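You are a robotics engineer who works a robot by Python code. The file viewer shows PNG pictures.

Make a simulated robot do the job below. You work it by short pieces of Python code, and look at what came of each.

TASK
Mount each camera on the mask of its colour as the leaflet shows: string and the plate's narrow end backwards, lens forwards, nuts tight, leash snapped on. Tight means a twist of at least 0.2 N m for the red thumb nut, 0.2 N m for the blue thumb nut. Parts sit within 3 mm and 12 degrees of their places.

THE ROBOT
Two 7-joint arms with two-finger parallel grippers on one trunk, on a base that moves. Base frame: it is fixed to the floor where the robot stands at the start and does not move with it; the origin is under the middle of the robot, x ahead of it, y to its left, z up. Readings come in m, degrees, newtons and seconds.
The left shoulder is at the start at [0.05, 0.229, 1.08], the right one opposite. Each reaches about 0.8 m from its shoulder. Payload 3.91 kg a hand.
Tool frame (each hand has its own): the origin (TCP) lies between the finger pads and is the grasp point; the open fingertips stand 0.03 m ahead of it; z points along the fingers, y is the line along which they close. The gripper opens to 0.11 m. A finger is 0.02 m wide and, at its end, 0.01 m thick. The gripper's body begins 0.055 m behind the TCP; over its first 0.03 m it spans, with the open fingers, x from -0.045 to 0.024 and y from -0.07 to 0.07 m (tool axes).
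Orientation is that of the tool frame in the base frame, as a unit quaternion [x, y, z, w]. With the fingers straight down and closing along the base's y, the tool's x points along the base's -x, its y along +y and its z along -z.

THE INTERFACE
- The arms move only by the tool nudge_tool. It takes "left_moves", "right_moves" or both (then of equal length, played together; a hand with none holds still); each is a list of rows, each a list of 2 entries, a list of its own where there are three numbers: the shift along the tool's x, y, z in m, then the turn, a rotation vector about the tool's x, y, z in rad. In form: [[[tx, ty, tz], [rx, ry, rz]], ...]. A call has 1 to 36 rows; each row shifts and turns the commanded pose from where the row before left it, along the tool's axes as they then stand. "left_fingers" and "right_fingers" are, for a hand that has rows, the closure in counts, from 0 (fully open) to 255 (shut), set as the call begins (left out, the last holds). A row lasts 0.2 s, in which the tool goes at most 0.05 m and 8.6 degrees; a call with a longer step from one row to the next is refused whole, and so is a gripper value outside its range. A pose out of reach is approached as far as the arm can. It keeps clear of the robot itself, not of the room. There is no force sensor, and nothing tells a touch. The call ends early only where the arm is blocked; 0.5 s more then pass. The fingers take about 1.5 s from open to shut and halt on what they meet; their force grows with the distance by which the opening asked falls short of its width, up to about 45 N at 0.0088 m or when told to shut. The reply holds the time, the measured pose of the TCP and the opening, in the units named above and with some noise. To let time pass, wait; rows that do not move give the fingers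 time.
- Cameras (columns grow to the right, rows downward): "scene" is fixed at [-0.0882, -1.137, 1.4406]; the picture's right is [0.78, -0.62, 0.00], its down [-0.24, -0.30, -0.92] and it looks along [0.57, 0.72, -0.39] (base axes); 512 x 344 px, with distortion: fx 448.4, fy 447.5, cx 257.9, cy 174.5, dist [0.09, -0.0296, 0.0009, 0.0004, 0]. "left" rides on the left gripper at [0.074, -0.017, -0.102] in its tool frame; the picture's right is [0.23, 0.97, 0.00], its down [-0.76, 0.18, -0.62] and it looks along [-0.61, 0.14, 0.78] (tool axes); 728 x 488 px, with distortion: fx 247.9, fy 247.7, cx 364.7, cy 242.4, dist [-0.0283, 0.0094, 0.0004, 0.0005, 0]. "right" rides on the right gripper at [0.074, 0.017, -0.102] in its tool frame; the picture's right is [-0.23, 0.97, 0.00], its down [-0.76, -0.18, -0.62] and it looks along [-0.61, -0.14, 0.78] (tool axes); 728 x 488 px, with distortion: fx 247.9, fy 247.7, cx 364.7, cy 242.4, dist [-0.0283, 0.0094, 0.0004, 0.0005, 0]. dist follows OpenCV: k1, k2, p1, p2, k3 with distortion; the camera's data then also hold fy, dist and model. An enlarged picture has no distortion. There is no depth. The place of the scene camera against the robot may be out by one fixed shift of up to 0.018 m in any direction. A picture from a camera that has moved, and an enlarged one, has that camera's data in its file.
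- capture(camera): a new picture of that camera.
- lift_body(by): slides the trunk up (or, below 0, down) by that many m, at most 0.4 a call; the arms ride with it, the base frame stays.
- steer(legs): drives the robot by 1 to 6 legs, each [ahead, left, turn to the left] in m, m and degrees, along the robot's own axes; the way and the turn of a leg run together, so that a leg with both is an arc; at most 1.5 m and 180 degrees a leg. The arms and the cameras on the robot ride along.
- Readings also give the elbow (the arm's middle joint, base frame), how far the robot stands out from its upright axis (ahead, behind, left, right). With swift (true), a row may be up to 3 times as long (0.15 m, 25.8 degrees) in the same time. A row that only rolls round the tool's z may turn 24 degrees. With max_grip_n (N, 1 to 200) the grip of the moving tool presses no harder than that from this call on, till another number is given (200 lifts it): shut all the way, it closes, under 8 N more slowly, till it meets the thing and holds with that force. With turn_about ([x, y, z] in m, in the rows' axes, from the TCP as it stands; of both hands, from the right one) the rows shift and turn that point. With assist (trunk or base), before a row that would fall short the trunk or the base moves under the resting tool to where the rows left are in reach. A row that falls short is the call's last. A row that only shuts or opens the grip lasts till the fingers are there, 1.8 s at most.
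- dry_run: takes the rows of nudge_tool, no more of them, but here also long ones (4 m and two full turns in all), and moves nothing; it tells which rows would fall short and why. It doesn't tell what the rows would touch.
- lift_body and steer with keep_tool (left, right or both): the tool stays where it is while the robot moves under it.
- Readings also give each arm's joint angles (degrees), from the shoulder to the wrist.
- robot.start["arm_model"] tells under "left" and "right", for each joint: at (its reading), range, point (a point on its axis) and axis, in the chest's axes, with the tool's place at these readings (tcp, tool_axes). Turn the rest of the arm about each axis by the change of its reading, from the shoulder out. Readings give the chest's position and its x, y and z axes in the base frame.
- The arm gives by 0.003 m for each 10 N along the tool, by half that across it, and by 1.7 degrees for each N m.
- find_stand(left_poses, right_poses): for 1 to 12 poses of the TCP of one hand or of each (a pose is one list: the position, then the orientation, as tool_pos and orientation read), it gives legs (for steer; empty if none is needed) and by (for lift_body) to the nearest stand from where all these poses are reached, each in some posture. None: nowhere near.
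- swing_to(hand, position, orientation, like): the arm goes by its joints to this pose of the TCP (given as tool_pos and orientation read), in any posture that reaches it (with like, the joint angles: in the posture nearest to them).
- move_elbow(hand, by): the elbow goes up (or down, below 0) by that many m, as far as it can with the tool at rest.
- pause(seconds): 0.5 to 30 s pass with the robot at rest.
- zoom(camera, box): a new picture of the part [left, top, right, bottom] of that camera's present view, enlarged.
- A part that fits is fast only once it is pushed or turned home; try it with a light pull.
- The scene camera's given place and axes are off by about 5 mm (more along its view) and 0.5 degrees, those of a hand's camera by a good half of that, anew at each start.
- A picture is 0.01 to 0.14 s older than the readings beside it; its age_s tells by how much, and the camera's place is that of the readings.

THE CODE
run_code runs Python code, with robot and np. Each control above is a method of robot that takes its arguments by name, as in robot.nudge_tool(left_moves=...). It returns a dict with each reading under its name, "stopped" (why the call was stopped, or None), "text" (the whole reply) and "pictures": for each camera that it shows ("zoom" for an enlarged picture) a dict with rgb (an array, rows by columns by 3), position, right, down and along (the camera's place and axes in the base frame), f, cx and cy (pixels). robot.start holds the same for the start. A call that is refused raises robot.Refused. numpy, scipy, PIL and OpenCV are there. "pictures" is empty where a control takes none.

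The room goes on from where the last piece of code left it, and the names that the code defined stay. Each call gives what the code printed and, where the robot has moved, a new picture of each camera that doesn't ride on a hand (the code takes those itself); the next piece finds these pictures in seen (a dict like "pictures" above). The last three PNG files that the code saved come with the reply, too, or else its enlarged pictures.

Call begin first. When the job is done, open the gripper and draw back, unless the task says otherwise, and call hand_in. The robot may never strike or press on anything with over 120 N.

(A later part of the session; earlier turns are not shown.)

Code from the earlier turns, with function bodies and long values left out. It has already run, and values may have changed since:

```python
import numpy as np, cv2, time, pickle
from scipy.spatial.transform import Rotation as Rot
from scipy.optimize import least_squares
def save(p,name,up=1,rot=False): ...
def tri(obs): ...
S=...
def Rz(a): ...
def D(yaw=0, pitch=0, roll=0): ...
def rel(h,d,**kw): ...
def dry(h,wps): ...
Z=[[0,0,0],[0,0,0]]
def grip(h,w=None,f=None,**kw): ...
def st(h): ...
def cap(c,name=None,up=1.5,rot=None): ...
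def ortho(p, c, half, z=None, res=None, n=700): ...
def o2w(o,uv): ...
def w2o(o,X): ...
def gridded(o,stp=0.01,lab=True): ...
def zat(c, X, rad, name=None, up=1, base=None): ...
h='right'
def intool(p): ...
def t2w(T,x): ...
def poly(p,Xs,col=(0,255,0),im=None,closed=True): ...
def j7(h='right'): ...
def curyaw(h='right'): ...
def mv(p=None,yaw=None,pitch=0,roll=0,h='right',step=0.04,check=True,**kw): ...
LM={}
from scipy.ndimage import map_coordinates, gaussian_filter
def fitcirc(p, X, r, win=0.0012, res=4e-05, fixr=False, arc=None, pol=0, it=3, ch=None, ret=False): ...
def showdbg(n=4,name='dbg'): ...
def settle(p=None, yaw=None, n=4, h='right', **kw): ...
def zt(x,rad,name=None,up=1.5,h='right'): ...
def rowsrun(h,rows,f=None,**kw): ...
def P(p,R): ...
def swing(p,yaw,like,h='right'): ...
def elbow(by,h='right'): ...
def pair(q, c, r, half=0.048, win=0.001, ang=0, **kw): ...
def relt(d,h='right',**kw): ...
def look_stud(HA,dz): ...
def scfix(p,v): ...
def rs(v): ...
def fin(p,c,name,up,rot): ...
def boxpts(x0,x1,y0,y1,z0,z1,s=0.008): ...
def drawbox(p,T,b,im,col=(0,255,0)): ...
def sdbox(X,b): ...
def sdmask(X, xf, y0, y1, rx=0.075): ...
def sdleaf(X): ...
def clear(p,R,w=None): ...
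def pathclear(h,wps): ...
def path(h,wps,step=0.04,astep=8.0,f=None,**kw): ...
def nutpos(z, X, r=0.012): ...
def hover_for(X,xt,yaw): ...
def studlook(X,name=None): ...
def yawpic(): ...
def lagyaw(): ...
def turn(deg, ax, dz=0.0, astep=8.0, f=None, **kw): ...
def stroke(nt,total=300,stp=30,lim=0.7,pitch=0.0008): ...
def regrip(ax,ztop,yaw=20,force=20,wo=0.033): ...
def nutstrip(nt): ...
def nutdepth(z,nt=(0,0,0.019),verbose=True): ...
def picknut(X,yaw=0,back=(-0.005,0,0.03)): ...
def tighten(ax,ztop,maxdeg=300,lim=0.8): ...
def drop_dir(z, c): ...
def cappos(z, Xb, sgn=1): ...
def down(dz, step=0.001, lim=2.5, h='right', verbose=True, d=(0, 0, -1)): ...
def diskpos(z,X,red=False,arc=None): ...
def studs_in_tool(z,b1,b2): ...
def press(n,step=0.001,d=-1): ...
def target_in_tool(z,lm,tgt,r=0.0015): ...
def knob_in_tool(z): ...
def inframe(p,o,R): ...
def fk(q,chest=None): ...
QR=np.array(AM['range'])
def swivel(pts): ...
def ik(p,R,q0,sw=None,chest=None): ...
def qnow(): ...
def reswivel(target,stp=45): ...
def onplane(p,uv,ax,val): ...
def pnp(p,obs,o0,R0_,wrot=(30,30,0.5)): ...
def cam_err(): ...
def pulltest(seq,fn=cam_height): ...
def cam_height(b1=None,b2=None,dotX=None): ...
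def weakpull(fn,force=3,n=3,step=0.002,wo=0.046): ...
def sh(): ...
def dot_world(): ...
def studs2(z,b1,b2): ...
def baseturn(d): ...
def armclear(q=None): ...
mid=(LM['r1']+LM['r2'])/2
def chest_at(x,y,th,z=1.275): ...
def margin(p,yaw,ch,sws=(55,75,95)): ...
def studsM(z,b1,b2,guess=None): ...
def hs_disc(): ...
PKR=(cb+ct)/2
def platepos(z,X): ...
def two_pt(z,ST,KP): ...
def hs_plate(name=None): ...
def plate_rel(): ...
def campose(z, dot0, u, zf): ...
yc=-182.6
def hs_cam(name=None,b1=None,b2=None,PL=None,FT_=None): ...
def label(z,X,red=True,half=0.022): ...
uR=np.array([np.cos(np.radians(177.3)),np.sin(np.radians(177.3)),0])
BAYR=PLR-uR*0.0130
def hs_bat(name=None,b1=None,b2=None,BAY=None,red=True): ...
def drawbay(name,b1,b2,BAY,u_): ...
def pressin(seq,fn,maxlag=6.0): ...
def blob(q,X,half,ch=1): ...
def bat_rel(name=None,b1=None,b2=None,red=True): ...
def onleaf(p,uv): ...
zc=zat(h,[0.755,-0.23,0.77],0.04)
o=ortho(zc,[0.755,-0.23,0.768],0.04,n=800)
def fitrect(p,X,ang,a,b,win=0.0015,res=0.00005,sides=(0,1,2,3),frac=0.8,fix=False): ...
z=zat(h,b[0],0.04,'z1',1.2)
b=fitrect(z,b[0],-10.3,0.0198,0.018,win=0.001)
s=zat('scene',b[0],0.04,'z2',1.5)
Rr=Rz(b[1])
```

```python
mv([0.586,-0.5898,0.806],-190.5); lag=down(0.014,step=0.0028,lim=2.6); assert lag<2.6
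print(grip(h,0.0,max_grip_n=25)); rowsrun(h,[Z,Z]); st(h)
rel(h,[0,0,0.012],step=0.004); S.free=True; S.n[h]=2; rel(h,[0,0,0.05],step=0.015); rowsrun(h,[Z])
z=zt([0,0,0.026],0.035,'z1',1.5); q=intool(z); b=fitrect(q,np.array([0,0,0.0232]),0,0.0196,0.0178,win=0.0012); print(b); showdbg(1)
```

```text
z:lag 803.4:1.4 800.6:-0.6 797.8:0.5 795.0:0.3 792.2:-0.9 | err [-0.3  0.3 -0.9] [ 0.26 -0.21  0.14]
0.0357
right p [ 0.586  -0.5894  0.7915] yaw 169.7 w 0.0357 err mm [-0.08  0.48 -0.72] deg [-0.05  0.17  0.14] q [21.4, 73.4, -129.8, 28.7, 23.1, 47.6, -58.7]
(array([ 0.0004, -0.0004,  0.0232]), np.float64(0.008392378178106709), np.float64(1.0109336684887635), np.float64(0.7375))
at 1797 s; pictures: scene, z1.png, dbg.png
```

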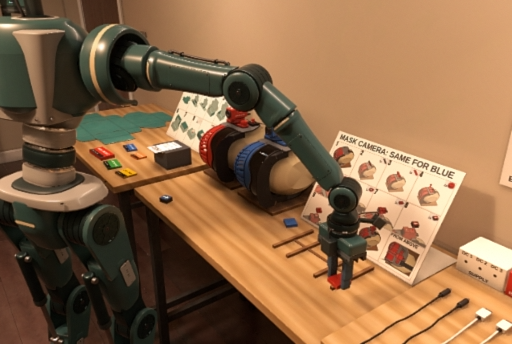

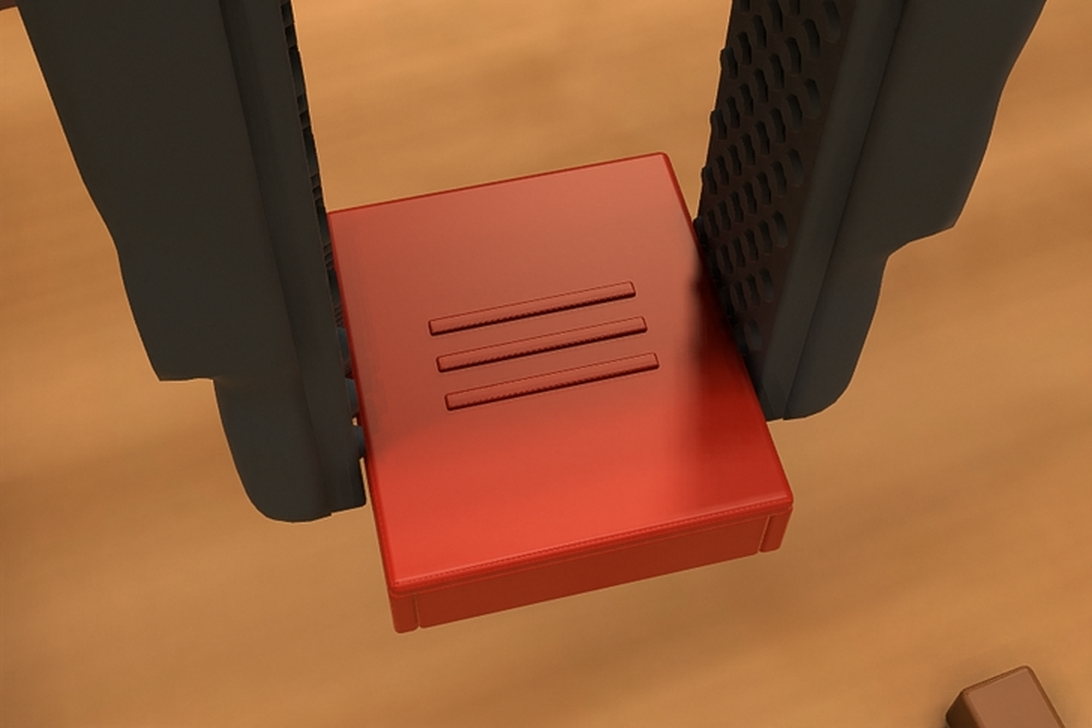

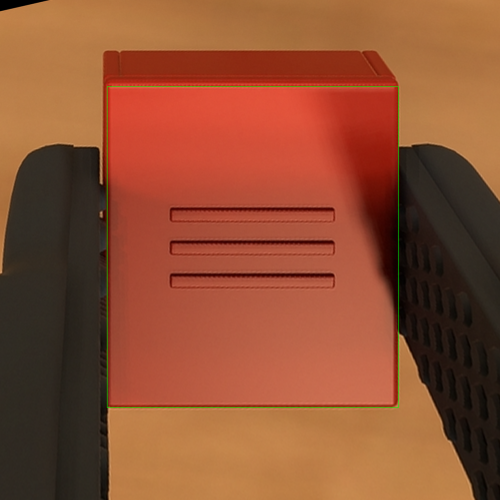

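```python
CVT=np.array([0.00145,0.0,0.0322]); WR=BAYR+[0,0,0.0101]
mv([0.62,-0.45,0.98],-185,step=0.03); print(swivel(fk(qnow())[2])); mv([0.68,-0.22,1.13],-185,step=0.03); print(swivel(fk(qnow())[2])); st(h); baseturn(14)
mv([0.80,0.14,1.14],yc,step=0.03); print(armclear(),swivel(fk(qnow())[2])); st(h)
if not 55<swivel(fk(qnow())[2])<100: reswivel(80)
pv=hover_for(WR,CVT,yc); print(pv)
mv(pv+[0,0,0.05],yc,step=0.02); settle(pv+[0,0,0.013],yc); st(h)
def hs_cov(name=None,b1=None,b2=None,W=None):
    b1=LM['r1'] if b1 is None else b1; b2=LM['r2'] if b2 is None else b2; W=WR if W is None else W
    z=zt([0.0,0,0.05],0.06,name); M,qq,an=studsM(z,b1,b2); q=intool(z); S.M=M; S.z=z
    tg=M+S.cmd[h][1].T@(W-(b1+b2)/2); L=fitrect(q,CVT-[0,0,0.0104],0,0.0196,0.0179,win=0.0008)
    return np.array([*((tg-CVT)*1000),qq,an,L[0][0]*1000,L[0][1]*1000,L[2]*100])
print(hs_cov('z1').round(2)); drawbay('z1',LM['r1'],LM['r2'],BAYR,uR); s=zat('scene',[0.88,0.17,1.035],0.035,'z2',2)
```

```text
33.017723490077074
43.857594396636
right p [ 0.6797 -0.221   1.13  ] yaw 174.7 w 0.0357 err mm [-0.24 -0.8  -0.  ] deg [ 0.19  0.08 -0.22] q [4.5, 132.5, -27.9, 116.8, -54.9, 56.8, 34.5]
steer None [0.1995, 0.0622, 39.8]
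right p [ 0.7339 -0.0953  1.1306] yaw -171.2 w 0.0357 err mm [0. 0. 0.] deg [0. 0. 0.] q [4.5, 132.5, -28.0, 116.8, -54.9, 56.7, 34.4]
0.236 49.393304254105786
right p [0.7998 0.1391 1.1395] yaw 177.3 w 0.0357 err mm [-0.1  -0.45 -0.25] deg [ 0.   -0.   -0.07] q [-47.3, 140.3, 31.5, 85.4, -53.7, 69.1, 64.6]
-> 80 [-66. 128.  65.  85. -75.  85.  73.]
right p [0.8005 0.1405 1.1398] yaw 177.3 w 0.0357 err mm [0. 0. 0.] deg [0. 0. 0.] q [-61.9, 130.0, 58.1, 85.5, -71.6, 82.3, 71.9]
[0.8822 0.1729 1.06  ]
Traceback (most recent call last):
  File "code212", line 6, in <module>
    mv(pv+[0,0,0.05],yc,step=0.02); settle(pv+[0,0,0.013],yc); st(h)
                                    ~~~~~~^^^^^^^^^^^^^^^^^^^
RuntimeError: right hand would fall short: row 1 (row 1: joint 1, 2 at its end (1 is at the shoulder); short by 0.037 m and 0.0 degrees; another posture of the arm reaches the last pose; with assist the robot looks for a place from which the rows are in reach)
at 1808 s; pictures: scene
```

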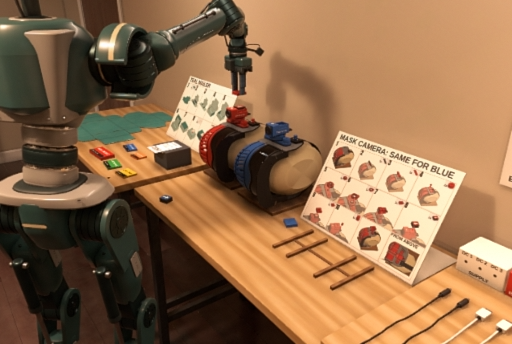

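```python
st(h); mv([0.76,0.05,1.22],yc,step=0.03); st(h)
p,R=S.cmd[h]; q0=qnow()
for sw in (60,70,80,90):
    q1,e=ik(p,R,np.array([106,60,-105,95,-80,89,74.]),sw)
    T=[fk(q0+(q1-q0)*t) for t in np.linspace(0,1,21)]; Pp=np.array([t[0] for t in T]); tilt=[np.degrees(np.arccos(-t[1][2,2])) for t in T]
    print(sw,q1.round(0),round(e,1),Pp.min(0).round(2),Pp.max(0).round(2),round(max(tilt)),min(armclear(q0+(q1-q0)*t) for t in np.linspace(0,1,11)))
```

```text
right p [0.8799 0.1713 1.1097] yaw 177.4 w 0.0357 err mm [-1.16 -0.78 -0.15] deg [ 0.17 -0.12 -0.02] q [-66.5, 146.5, 43.0, 56.2, -54.2, 75.4, 52.4]
right p [0.7603 0.0503 1.2204] yaw 177.4 w 0.0357 err mm [0.2  0.2  0.27] deg [-0.    0.   -0.02] q [-27.6, 122.2, 33.3, 100.2, -62.0, 86.5, 68.6]
60 [ 152.   57. -147.  100.  -62.   87.   68.] 2.6 [ 0.73 -0.07  1.13] [0.78 0.09 1.23] 30 0.198
code213:5: RuntimeWarning: invalid value encountered in arccos
  T=[fk(q0+(q1-q0)*t) for t in np.linspace(0,1,21)]; Pp=np.array([t[0] for t in T]); tilt=[np.degrees(np.arccos(-t[1][2,2])) for t in T]
70 [ 151.   59. -145.  100.  -63.   87.   69.] 0.0 [ 0.73 -0.07  1.13] [0.78 0.08 1.23] 29 0.202
80 [ 141.   64. -129.  100.  -69.   94.   72.] 0.0 [ 0.75 -0.08  1.15] [0.78 0.06 1.23] 24 0.218
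90 [ 124.   68. -108.  100.  -75.  102.   74.] 0.0 [ 0.76 -0.08  1.16] [0.78 0.05 1.23] 19 0.229
at 1810 s; pictures: scene
```

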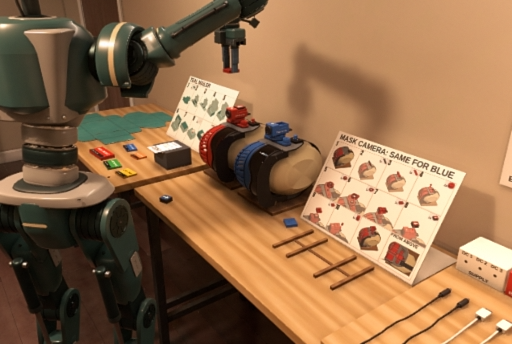

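```python
q1,e=ik(p,R,np.array([106,60,-105,95,-80,89,74.]),102); print(q1.round(0),e)
swing(p,yc,q1); print(swivel(fk(qnow())[2]))
mv([0.80,0.14,1.14],yc,step=0.03); print(armclear(),swivel(fk(qnow())[2])); st(h)
if not 55<swivel(fk(qnow())[2])<100: reswivel(80)
mv(pv+[0,0,0.05],yc,step=0.02); settle(pv+[0,0,0.013],yc); st(h)
def hs_cov(name=None,b1=None,b2=None,W=None):
    b1=LM['r1'] if b1 is None else b1; b2=LM['r2'] if b2 is None else b2; W=WR if W is None else W
    z=zt([0.0,0,0.05],0.06,name); M,qq,an=studsM(z,b1,b2); q=intool(z); S.M=M; S.z=z
    tg=M+S.cmd[h][1].T@(W-(b1+b2)/2); L=fitrect(q,CVT-[0,0,0.0104],0,0.0196,0.0179,win=0.0008)
    return np.array([*((tg-CVT)*1000),qq,an,L[0][0]*1000,L[0][1]*1000,L[2]*100])
print(hs_cov('z1').round(2)); drawbay('z1',LM['r1'],LM['r2'],BAYR,uR); s=zat('scene',[0.88,0.17,1.035],0.035,'z2',2)
```

```text
[100.  68. -77. 100. -82. 111.  76.] 8.826574104599125e-05
Traceback (most recent call last):
  File "code214", line 2, in <module>
    swing(p,yc,q1); print(swivel(fk(qnow())[2]))
    ~~~~~^^^^^^^^^
Refused: it found no way there; nothing moved
at 1810 s; pictures: scene
```

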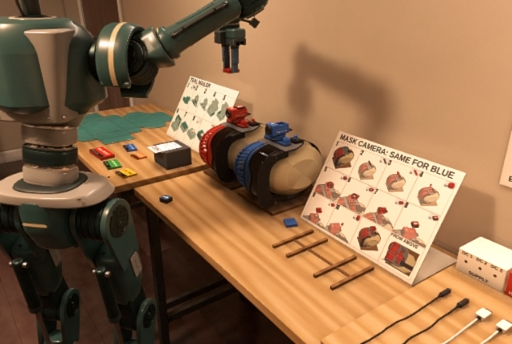

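```python
def ikj(p,R,q0,j,val):
    def f(q):
        a,B,pts=fk(q); return np.concatenate([(a-p)*1000,np.degrees(Rot.from_matrix(B@R.T).as_rotvec())*3,(q-q0)*0.003,[q[j]-val]])
    s=least_squares(f,np.clip(q0,QR[:,0]+.01,QR[:,1]-.01),bounds=(QR[:,0],QR[:,1]));return s.x,np.linalg.norm(s.fun[:6])
for pp_ in (p,np.array([0.76,-0.05,1.18]),np.array([0.74,-0.12,1.15])):
    q_=qnow(); print(pp_)
    for j1 in range(-20,121,20):
        q_,e=ikj(pp_,R,q_,0,j1); print(q_.round(0),round(e,1),round(swivel(fk(q_)[2])))
```

```text
[0.7601 0.0501 1.2201]
[-20. 132.  18. 100. -52.  77.  62.] 0.0 55
[-15. 147.   1. 102. -36.  65.  50.] 4.7 34
[-13. 147.   0. 103. -36.  63.  51.] 10.5 35
[-11. 145.   0. 105. -38.  63.  52.] 16.6 37
[ -9. 143.   0. 107. -40.  62.  53.] 23.0 40
[ -7. 140.   0. 108. -43.  62.  55.] 30.0 43
[ -4. 137.   0. 110. -47.  63.  57.] 38.2 47
[  1. 130.  -0. 113. -53.  64.  61.] 50.7 56
[ 0.76 -0.05  1.18]
[-20.  95.  34. 108. -81. 102.  64.] 0.0 95
[ -0. 104.   8. 108. -74.  93.  62.] 0.0 83
[ 26.  80.  -1. 110. -91. 115.  65.] 8.4 113
[ 40.  81. -16. 108. -89. 115.  65.] 0.0 111
[ 60.  85. -40. 108. -86. 110.  65.] 0.0 104
[ 80.  87. -61. 108. -85. 108.  65.] 0.0 102
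[100.  87. -82. 108. -84. 107.  65.] 0.0 100
[ 120.   87. -103.  108.  -83.  106.   65.] 0.0 99
[ 0.74 -0.12  1.15]
[-27.  75.  50. 114. -94. 115.  56.] 5.1 114
[-20.  75.  43. 113. -94. 115.  57.] 14.5 114
[ -8.  80.  28. 109. -93. 115.  58.] 29.4 111
[ 40. 110. -39. 114. -75.  86.  53.] 0.0 78
[ 60. 105. -53. 114. -80.  94.  55.] 0.0 88
[ 80. 102. -69. 114. -83. 100.  56.] 0.0 95
[100. 101. -86. 114. -86. 104.  56.] 0.0 100
[ 120.  101. -103.  114.  -88.  108.   56.] 0.0 104
at 1810 s; pictures: none, as the robot has not moved
```

```python
mv([0.76,-0.05,1.18],yc,step=0.03); st(h); p,R=S.cmd[h]; p=p.copy(); R=R.copy()
for j1 in (0,42,80):
    if qnow()[0]>j1: continue
    g=qnow(); g[2]-=(j1-g[0]); g[0]=j1
    q1,e=ikj(p,R,g,0,j1); Pp=np.array([fk(qnow()+(q1-qnow())*t)[0] for t in np.linspace(0,1,11)]); print(q1.round(0),round(e,1),np.abs(Pp-p).max(0).round(3))
    assert e<3; swing(p,yc,q1)
print(swivel(fk(qnow())[2]))
```

```text
right p [ 0.7618 -0.0522  1.181 ] yaw 177.5 w 0.0357 err mm [ 1.35 -1.65  0.75] deg [0.   0.09 0.06] q [-9.3, 98.2, 21.6, 107.6, -78.3, 99.2, 63.4]
[ -0. 104.   8. 108. -74.  93.  62.] 0.0 [0.001 0.002 0.001]
right p [ 0.7606 -0.0506  1.1801] yaw 177.5 w 0.0357 err mm [0. 0. 0.] deg [0. 0. 0.] q [0.5, 104.1, 7.0, 108.2, -74.3, 92.4, 61.9]
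[ 42.  82. -19. 108. -89. 114.  65.] 0.0 [0.    0.019 0.005]
right p [ 0.7604 -0.0488  1.1796] yaw 177.7 w 0.0357 err mm [0. 0. 0.] deg [0. 0. 0.] q [38.5, 80.6, -15.4, 108.4, -89.9, 114.6, 65.3]
[ 80.  87. -62. 108. -85. 107.  65.] 0.0 [0.001 0.006 0.003]
right p [ 0.7619 -0.0514  1.1799] yaw 177.6 w 0.0357 err mm [0. 0. 0.] deg [0. 0. 0.] q [54.9, 86.0, -37.4, 108.8, -86.5, 107.4, 64.8]
102.59416953173258
at 1816 s; pictures: scene
```

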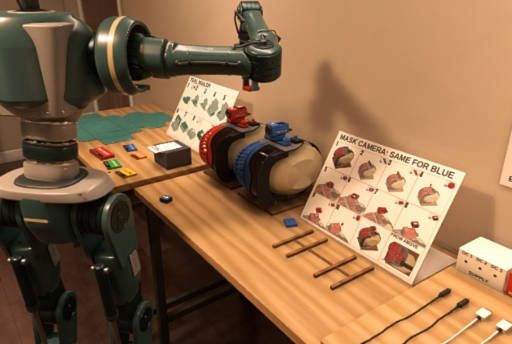

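```python
mv([0.79,0.08,1.14],yc,step=0.03); print(armclear(),swivel(fk(qnow())[2])); st(h)
q1,e=ik(*S.cmd[h],np.array([100,65,-98,95,-80,89,74.]),88); Pp=np.array([fk(qnow()+(q1-qnow())*t)[0] for t in np.linspace(0,1,11)]); print(q1.round(0),e,np.abs(Pp-S.cmd[h][0]).max(0).round(3))
swing(S.cmd[h][0],yc,q1)
mv(pv+[0,0,0.05],yc,step=0.02); print(armclear(),swivel(fk(qnow())[2])); settle(pv+[0,0,0.013],yc); st(h)
def hs_cov(name=None,b1=None,b2=None,W=None):
    b1=LM['r1'] if b1 is None else b1; b2=LM['r2'] if b2 is None else b2; W=WR if W is None else W
    z=zt([0.0,0,0.05],0.06,name); M,qq,an=studsM(z,b1,b2); q=intool(z); S.M=M; S.z=z
    tg=M+S.cmd[h][1].T@(W-(b1+b2)/2); L=fitrect(q,CVT-[0,0,0.0104],0,0.0196,0.0179,win=0.0008)
    return np.array([*((tg-CVT)*1000),qq,an,L[0][0]*1000,L[0][1]*1000,L[2]*100])
print(hs_cov('z1').round(2)); drawbay('z1',LM['r1'],LM['r2'],BAYR,uR); s=zat('scene',[0.88,0.17,1.035],0.035,'z2',2)
```

```text
0.178 107.1483436018134
right p [0.7906 0.0816 1.1416] yaw 177.6 w 0.0357 err mm [0.3 0.8 0.8] deg [-0.   0.   0.1] q [74.1, 61.7, -59.0, 95.3, -96.2, 107.5, 73.1]
[ 105.   64. -100.   95.  -83.   93.   73.] 1.6144832766012917e-05 [0.003 0.008 0.001]
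right p [0.7903 0.0809 1.1415] yaw 177.4 w 0.0357 err mm [0. 0. 0.] deg [0. 0. 0.] q [105.3, 64.4, -100.3, 95.1, -83.1, 92.9, 73.0]
0.201 83.85516152761157
right p [0.8833 0.1732 1.0731] yaw 177.4 w 0.0357 err mm [1.08 0.35 0.1 ] deg [ 0.12  0.11 -0.04] q [93.3, 39.7, -98.8, 54.7, -83.9, 85.9, 57.3]
[ -0.54   0.65  13.82   1.   -89.26   1.55  -0.04 100.21]
at 1825 s; pictures: scene, z1.png, z2.png
```

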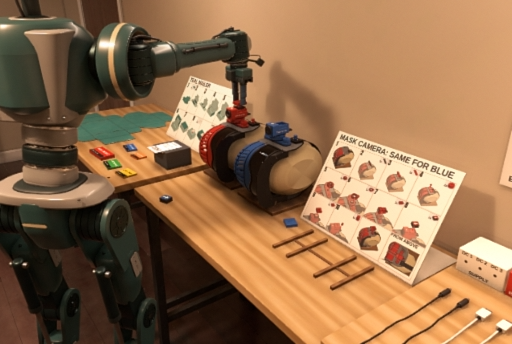

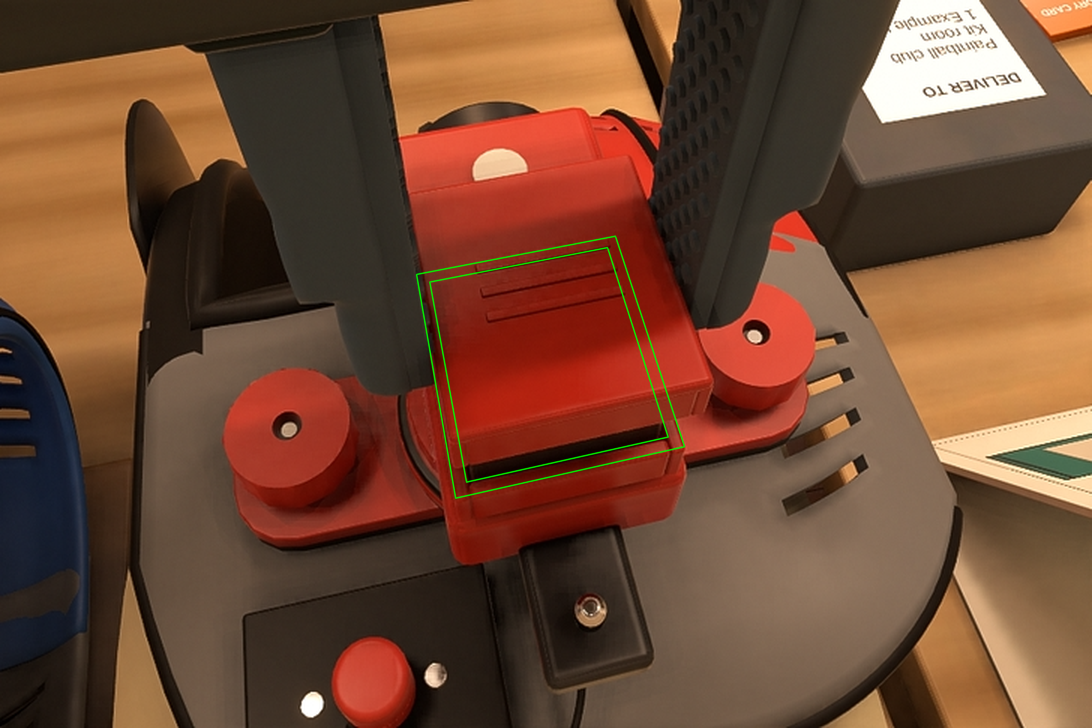

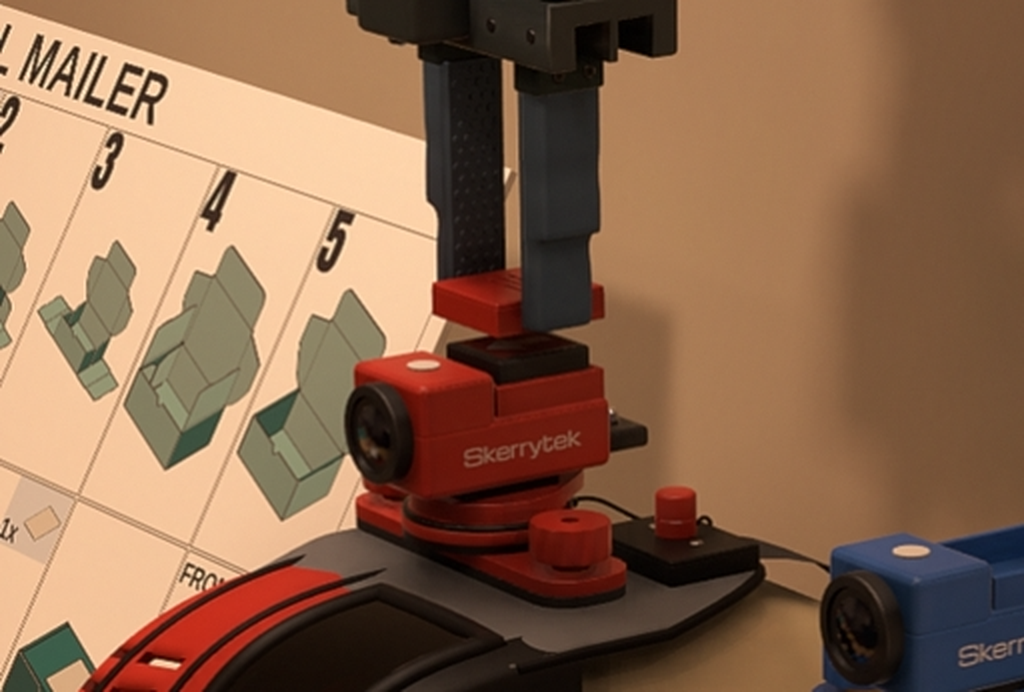

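```python
S.free=False; relt([-0.0005,0.0006,0.005]); e=hs_cov(); print(e.round(2))
for k in range(4):
    if np.hypot(e[0],e[1])<0.35: break
    relt([e[0]/1000*0.8,e[1]/1000*0.8,0]); e=hs_cov(); print(e.round(2))
pressin([-1.5,-1,-1,-1.5,-1.5,-1,-1,-0.7,-0.7,-0.7,-0.7,-1,-1,-1,-1],hs_cov,5.0); z=zt([0.0,0,0.03],0.04,'z1'); s=zat('scene',[0.88,0.17,1.035],0.035,'z2',2)
```

```text
[  0.21  -0.27   8.81   1.   -89.28   1.56   0.02 100.36]
cmd 1066.5 read 1068.5 lag 2.0 [  0.22  -0.19   7.73   1.   -89.27   1.56  -0.04 100.19]
cmd 1065.5 read 1067.0 lag 1.5 [  0.16  -0.24   6.47   1.   -89.27   1.32  -0.22  98.92]
cmd 1064.5 read 1065.6 lag 1.1 [  0.06  -0.26   5.37   1.   -89.28   1.28  -0.2   98.97]
cmd 1063.0 read 1066.6 lag 3.6 [ -0.03  -0.27   4.34   1.   -89.28   1.55  -0.02 100.18]
cmd 1061.5 read 1062.3 lag 0.8 [  0.6    0.41   2.24   1.   -89.26   1.29  -0.2   98.98]
cmd 1060.5 read 1060.9 lag 0.4 [  0.73   0.38   1.19   1.   -89.27   1.56  -0.01 100.24]
cmd 1059.5 read 1059.7 lag 0.2 [  0.69   0.4    0.09   1.   -89.27   1.3   -0.22  98.96]
cmd 1058.8 read 1059.7 lag 0.9 [  0.66   0.4    0.09   1.   -89.26   1.3   -0.21  98.99]
cmd 1058.1 read 1058.1 lag -0.0 [ -0.17  -0.13  -1.05   1.   -89.26   1.55  -0.03 100.14]
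cmd 1057.4 read 1057.9 lag 0.5 [  0.22   0.21  -1.32   1.   -89.27   1.55  -0.04 100.17]
cmd 1056.7 read 1058.1 lag 1.4 [  0.26   0.2   -1.13   1.   -89.25   1.29  -0.19  99.03]
cmd 1055.7 read 1058.1 lag 2.4 [  0.23   0.21  -1.09   1.   -89.26   1.56  -0.   100.24]
cmd 1054.7 read 1058.1 lag 3.4 [  0.19   0.24  -1.12   1.   -89.26   1.53  -0.   100.24]
cmd 1053.7 read 1058.1 lag 4.4 [  0.25   0.26  -1.18   1.   -89.25   1.55   0.   100.22]
cmd 1052.7 read 1058.0 lag 5.3 [  0.19   0.26  -1.14   1.   -89.26   1.53   0.02 100.27]
at 1831 s; pictures: scene, z1.png, z2.png
```

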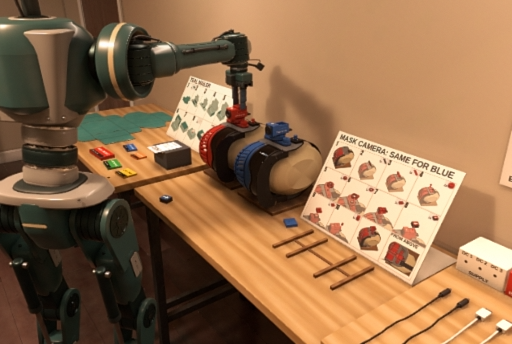

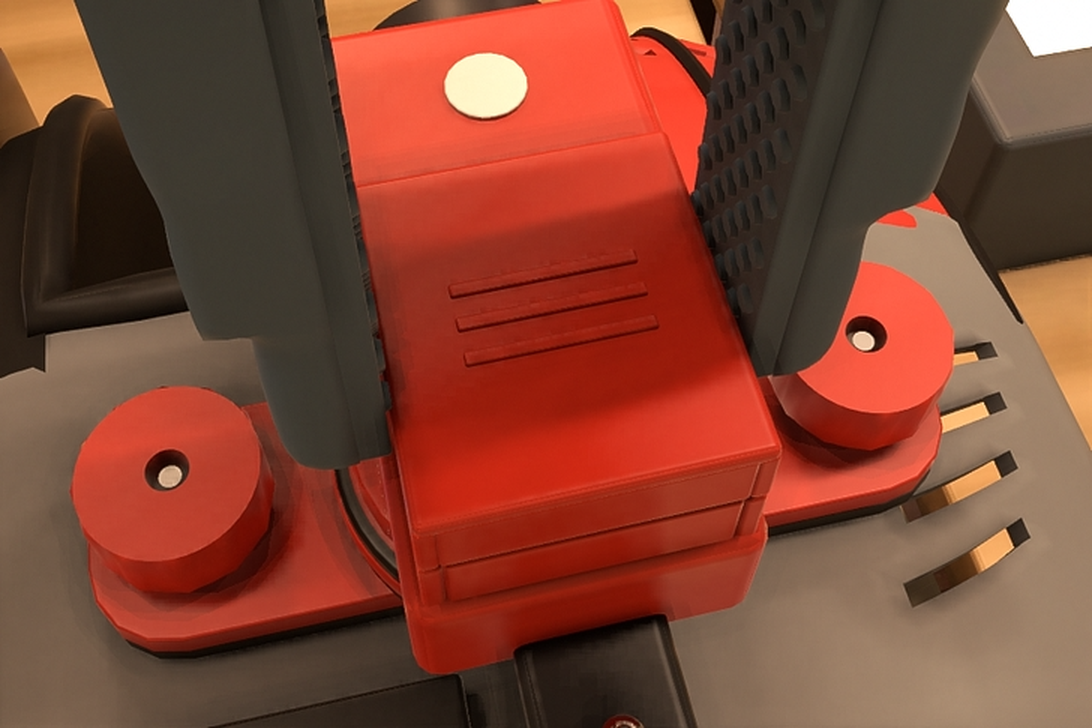

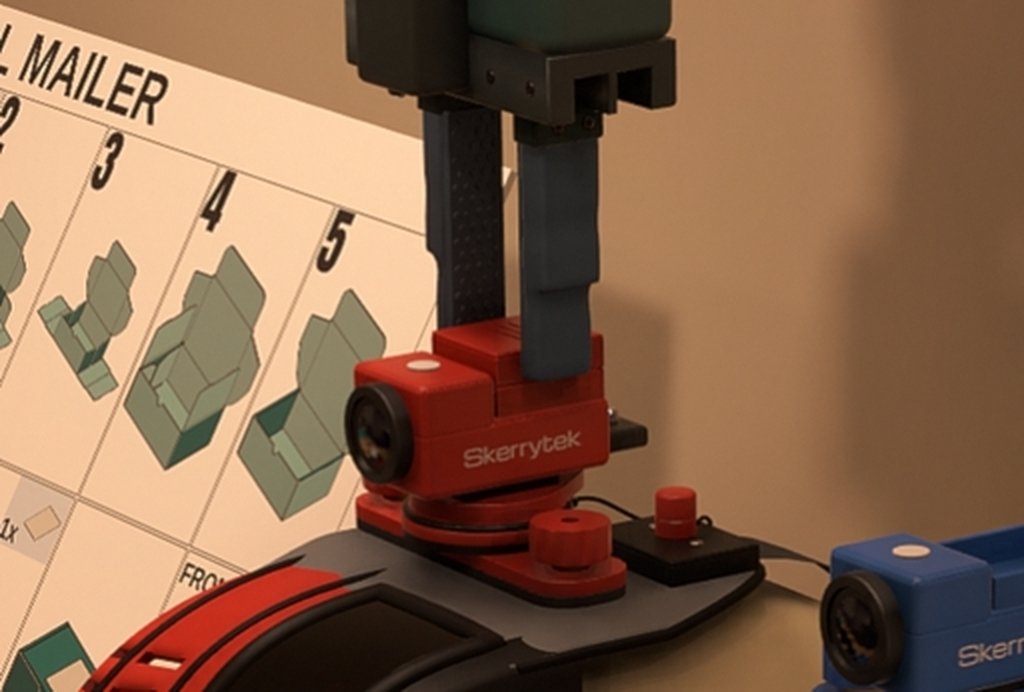

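```python
rel(h,[0,0,0.0045]); grip(h,0.044,max_grip_n=20); rowsrun(h,[Z])
def cov_rel(name=None,b1=None,b2=None,red=True):
    b1=LM['r1'] if b1 is None else b1; b2=LM['r2'] if b2 is None else b2
    z=zt([0.0,0,0.04],0.055,name); M,qq,an=studsM(z,b1,b2); q=intool(z)
    c=M+[0.0135,0.0,-0.0485]; o=ortho(q,c,(0.008,0.007),res=0.00005); g=o['rgb'].astype(float).sum(2).mean(1); g=gaussian_filter(g,1.0)-gaussian_filter(g,12); i=np.sort(np.argsort([g[k] if g[k]==g[max(0,k-25):k+26].min() else 9 for k in range(len(g))])[:3])
    d=fitcirc(q,M+[-0.0215,0,-0.043],0.005,win=0.0015,pol=-1,ch=[0,1,1] if red else [1,1,0]); d=fitcirc(q,d[0],0.005,win=0.0004,pol=-1,ch=[0,1,1] if red else [1,1,0])
    return np.array([M[2]*1000,qq,*[(o2w(o,(0,k))[0]-M[0])*1000 for k in i],*((d[0]-M)[:2]*1000),d[1]*1000])
weakpull(cov_rel,force=1.5,n=2); z=zt([0.0,0,0.04],0.04,'z1',1)
```

```text
before [ 68.56   1.    17.88  13.82   9.83 -21.7    0.44   5.01]
0.036
cmd 1059.2 lag -2.8 w 0.0360 [ 68.91   1.    17.77  13.77   9.72 -21.76   0.46   5.  ]
cmd 1061.2 lag -1.3 w 0.0363 [ 70.94   1.    17.62  13.58   9.57 -21.82   0.51   5.01]
at 1836 s; pictures: scene, z1.png
```

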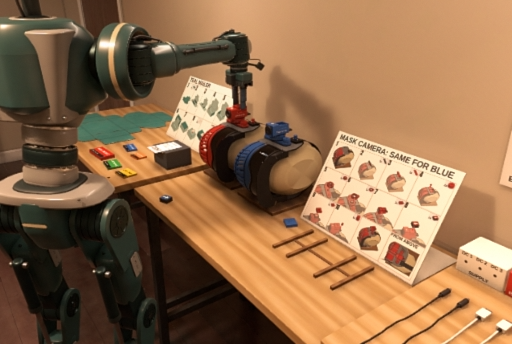

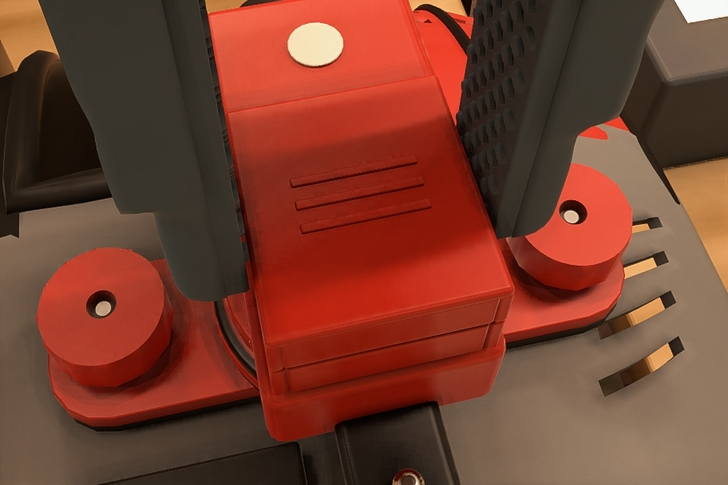

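```python
grip(h,0.05,max_grip_n=20); print(cov_rel().round(2)); rel(h,[0,0,0.015],step=0.008); S.free=True; S.n[h]=2
mv([0.905,0.172,1.078],yc); mv([0.925,0.171,1.07],yc); settle([0.925,0.171,1.06],yc,n=2)
z=zt([-0.02,0,0.055],0.06,'z1'); M,qq,an=studsM(z,LM['r1'],LM['r2']); off=t2w(z['T'],M)-mid; print(off*1000,qq,an)
zp=zat(h,[0.9178,0.1713,1.005],0.012,'z2',1.2); PINR=np.array([0.9178,0.1713,1.0077])
a=fitcirc(zp,PINR+off,0.0015,win=0.001); print(a,(a[0]-off)); b=fitcirc(zp,PINR+off-[0,0,0.0015],0.0025,win=0.0008); print(b,b[0]-off); showdbg(2)
```

```text
[ 71.39   1.    18.02  14.08  10.12 -20.93   1.05   4.93]
[-0.7126 -0.6889  0.2276] 1.0 -88.56085234847461
(array([0.9177, 0.1701, 1.0079]), np.float64(0.0014113315654886726), np.float64(0.7833333333333333)) [0.9184 0.1707 1.0077]
(array([0.9179, 0.1702, 1.0064]), np.float64(0.002342292283583973), np.float64(0.725)) [0.9186 0.1708 1.0062]
at 1841 s; pictures: scene, z1.png, z2.png, dbg.png
```

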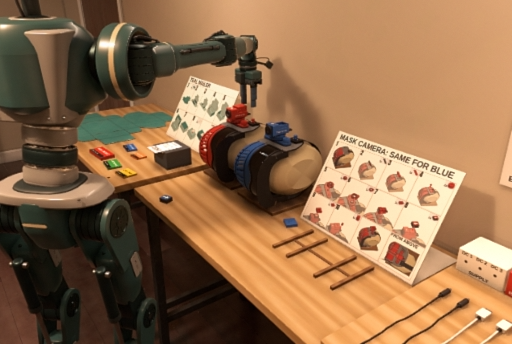

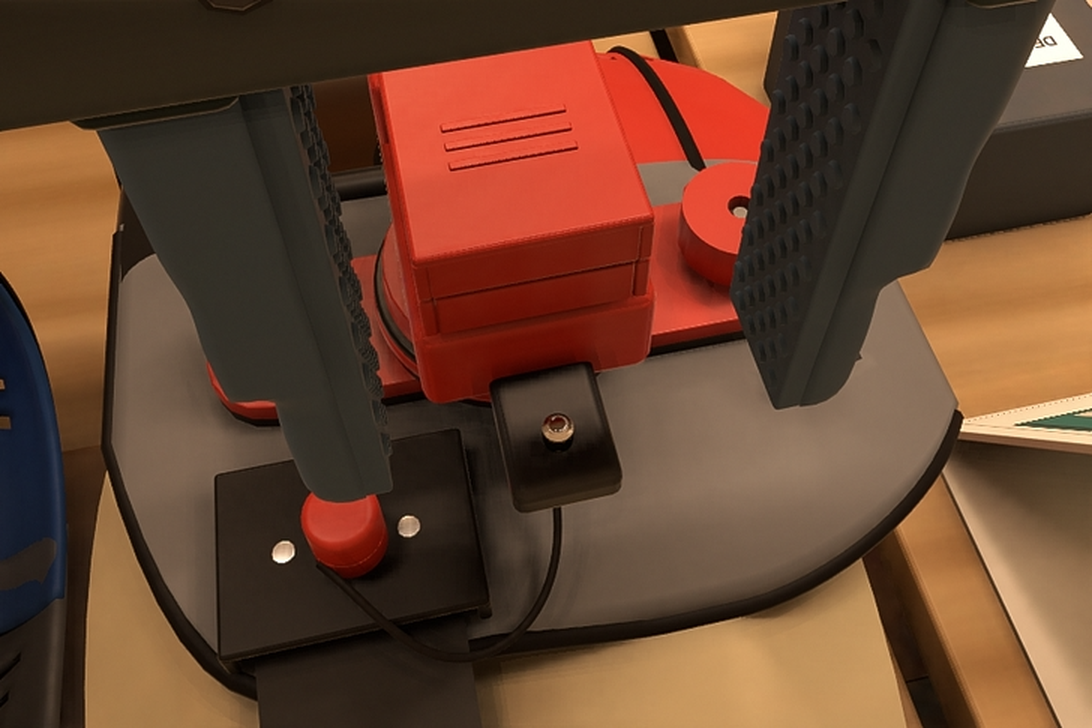

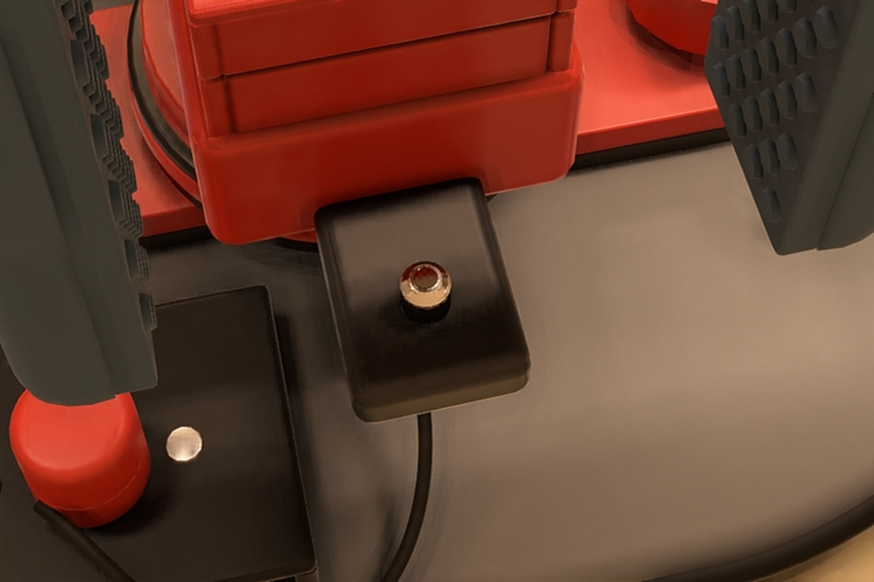

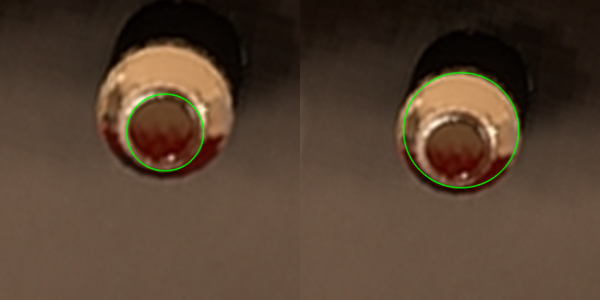

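```python
mv([0.92,0.15,1.08],-140); grip(h,0.021); mv([PKR[0],PKR[1]+0.003,1.075],-92.7); settle([PKR[0],PKR[1]+0.003,1.04],-92.7,n=2,step=0.012); st(h)
z=zt([0,0,0.05],0.04,'z1'); cb,ct=cappos(z,PKR); showdbg(2); s=zat('scene',[0.91,0.15,1.0],0.04,'z2',2)
```

```text
Traceback (most recent call last):
  File "code221", line 1, in <module>
    mv([0.92,0.15,1.08],-140); grip(h,0.021); mv([PKR[0],PKR[1]+0.003,1.075],-92.7); settle([PKR[0],PKR[1]+0.003,1.04],-92.7,n=2,step=0.012); st(h)
    ~~^^^^^^^^^^^^^^^^^^^^^^^
RuntimeError: clearance 0.0001 to wall
at 1841 s; pictures: scene
```

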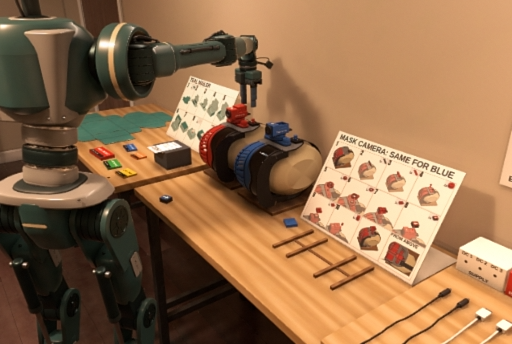

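```python
S.minclear=0.001; mv([0.92,0.171,1.085],yc); S.minclear=0.005; mv([0.89,0.16,1.09],yc); mv([0.895,0.14,1.09],-92.7); grip(h,0.021); mv([PKR[0],PKR[1]+0.003,1.075],-92.7); settle([PKR[0],PKR[1]+0.003,1.04],-92.7,n=2,step=0.012); st(h)
z=zt([0,0,0.05],0.04,'z1'); cb,ct=cappos(z,PKR); showdbg(2); s=zat('scene',[0.91,0.15,1.0],0.04,'z2',2)
```

```text
right p [0.9136 0.137  1.0403] yaw -92.6 w 0.0211 err mm [-0.18  0.1   0.3 ] deg [ 0.32 -0.17  0.11] q [87.8, 41.2, -95.1, 48.0, -86.7, 83.7, -40.8]
cap bottom [914.89 133.81 976.9 ] q 1.00 top [914.96 134.08 989.8 ] q 0.90
at 1850 s; pictures: scene, z1.png, dbg.png, z2.png
```

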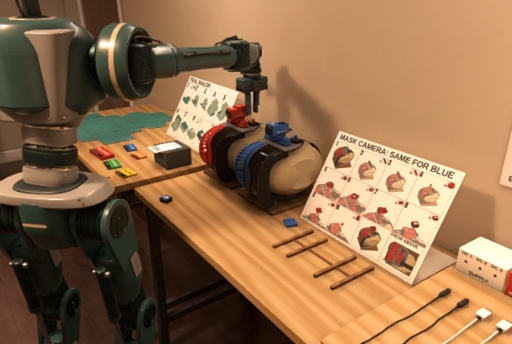

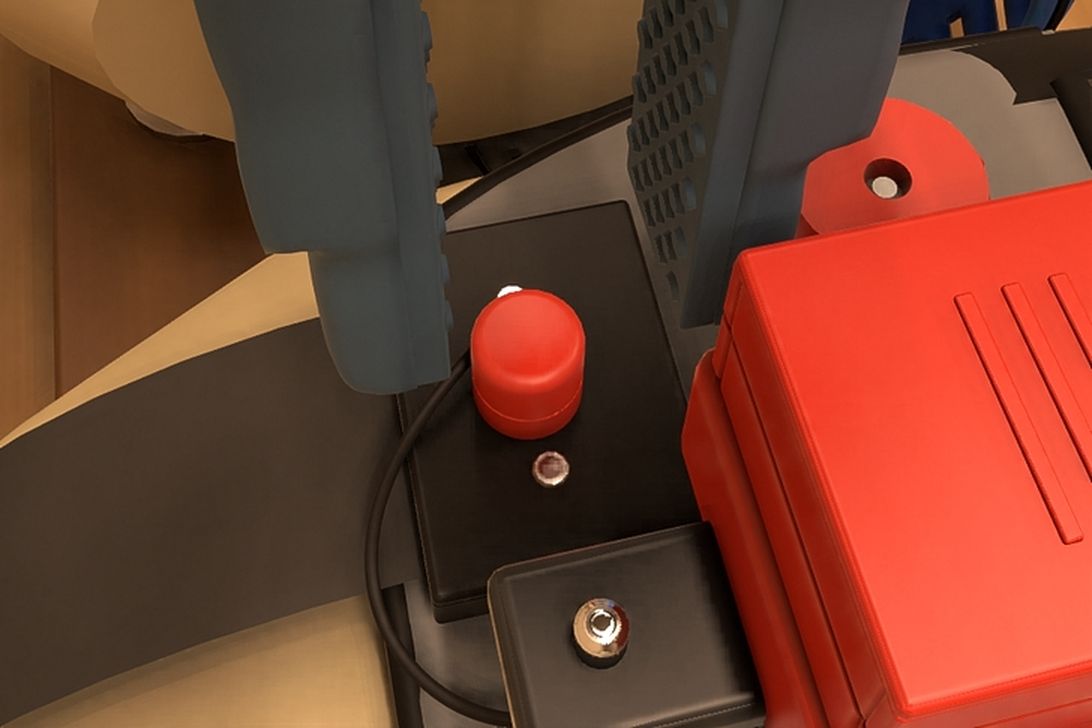

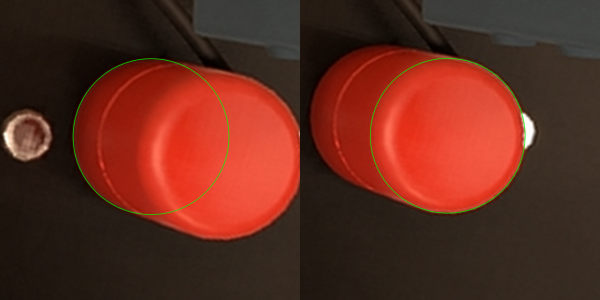

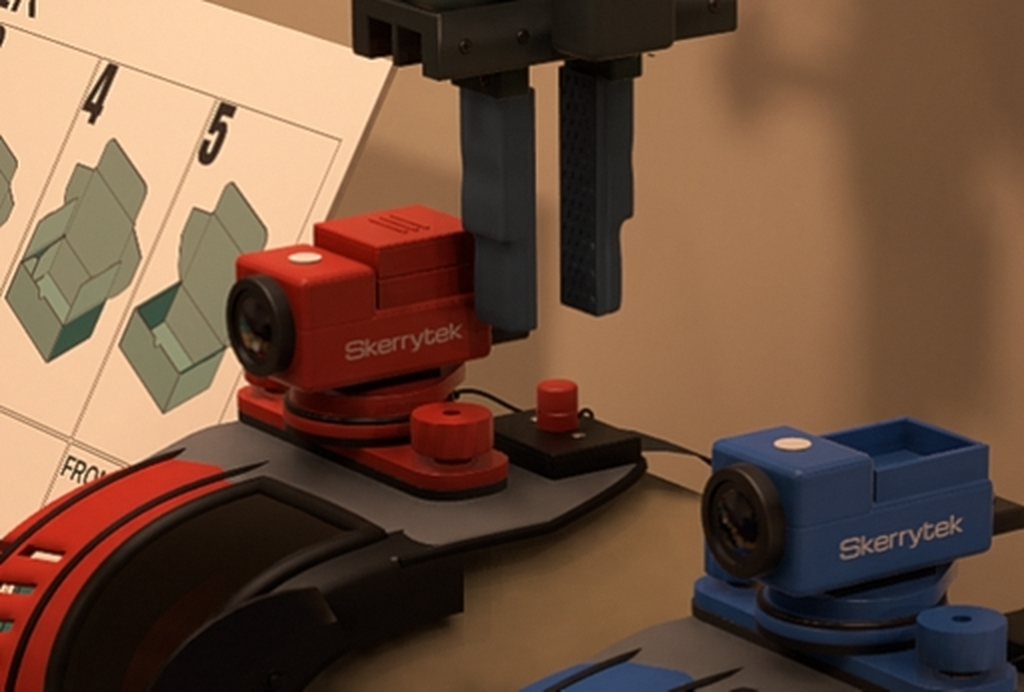

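```python
X,res=tri([(z,(601,621)),(zp,(425.5,276.5))]); print('pin',X,res, 'rivet',tri([(z,(551,468)),(zp,(184,444))]))
CR=(cb+ct)/2; e=CR[:2]+[0,0.0025]-z['T'][0][:2]; print(e)
p=S.cmd[h][0]+[e[0]*0.7,e[1]*0.7,0]; mv([p[0],p[1],1.028],-92.7); lag=down(0.0153,step=0.00306,lim=2.8); assert lag<2.8
print(grip(h,0.0,max_grip_n=25)); rowsrun(h,[Z,Z]); st(h)
rel(h,[0,0,0.010],step=0.003); S.free=True; S.n[h]=2
z=zt([0,0,0.03],0.025,'z1'); tb,tt=cappos(intool(z),[-0.0025,0,0.036],-1); showdbg(2)
```

```text
pin [0.9182 0.1703 1.0086] [0.0001 0.0001] rivet (array([0.9146, 0.1437, 0.9762]), array([0.0002, 0.0002]))
[0.001 0.   ]
z:lag 1024.9:0.4 1021.8:-0.2 1018.8:0.9 1015.7:0.3 1012.6:-0.3 | err [ 0.2 -0.2 -0.3] [ 0.3  -0.15  0.12]
0.0112
right p [0.9148 0.1362 1.0124] yaw -92.5 w 0.0112 err mm [ 0.38 -0.5  -0.25] deg [-0.1  -0.06  0.12] q [85.0, 39.9, -95.2, 45.5, -86.8, 81.3, -41.9]
cap bottom [-2.43  0.21 36.  ] q 0.78 top [-2.07  0.32 23.1 ] q 0.62
at 1856 s; pictures: scene, z1.png, dbg.png
```

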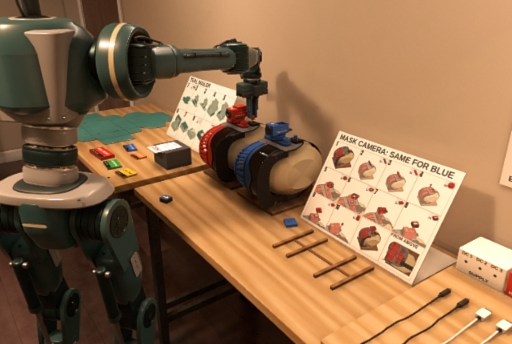

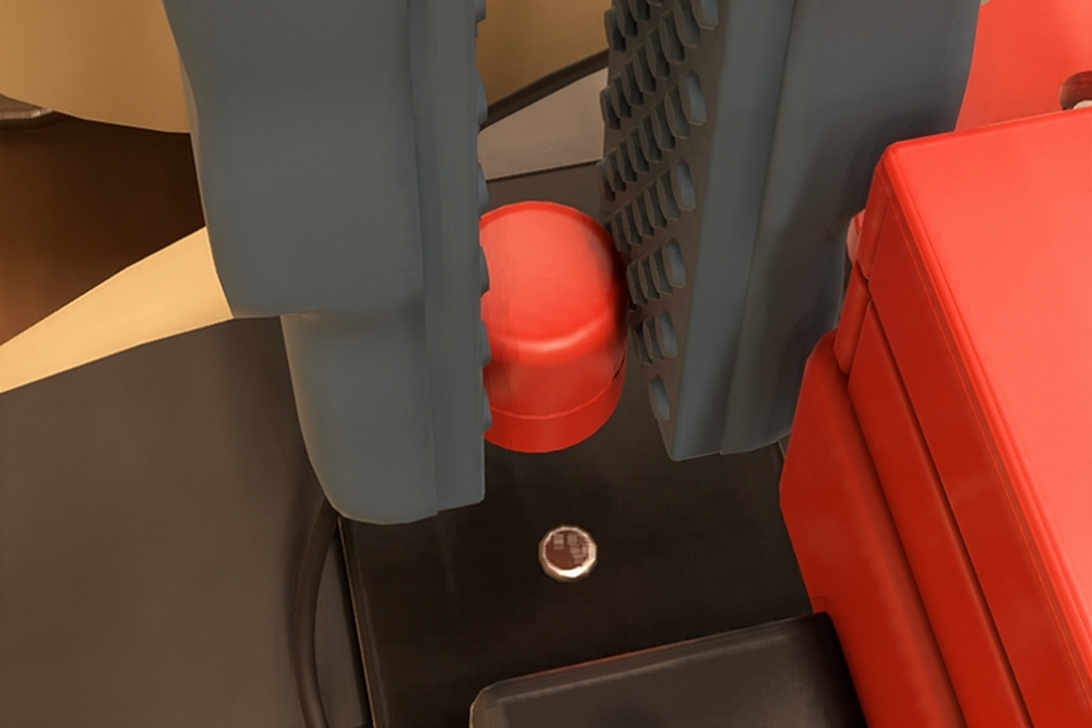

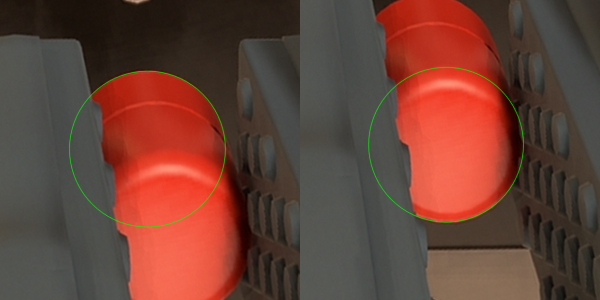

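```python
CPT=np.array([-0.0023,0.0001,0.0357]); PINR=np.array([0.9182,0.1706,1.0085]); S.minclear=0.002
mv([0.918,0.126,1.032],-92.7,step=0.005); path(h,[(None,D(-137)),(None,D(-182.7))],astep=6); S.yaw=-182.7
s=zat('scene',[0.915,0.15,1.0],0.04,'z2',1.5)
pp=hover_for(PINR,CPT,-182.7); print(pp)
mv([pp[0]+0.001,0.14,1.050],-182.7,step=0.005); mv([pp[0],pp[1],1.058],-182.7,step=0.005); settle([pp[0],pp[1],1.058],-182.7,n=2); st(h)
z=zt([0,0,0.045],0.03,'z1'); s=zat('scene',[0.915,0.16,1.01],0.04,'z3',1.5)
```

```text
[0.9205 0.1706 1.0442]
right p [0.9208 0.1704 1.0576] yaw 177.1 w 0.0112 err mm [ 0.3  -0.19 -0.4 ] deg [-0.   -0.   -0.16] q [88.8, 32.2, -93.7, 35.1, -87.0, 86.8, 45.6]
at 1866 s; pictures: scene, z2.png, z1.png, z3.png
```

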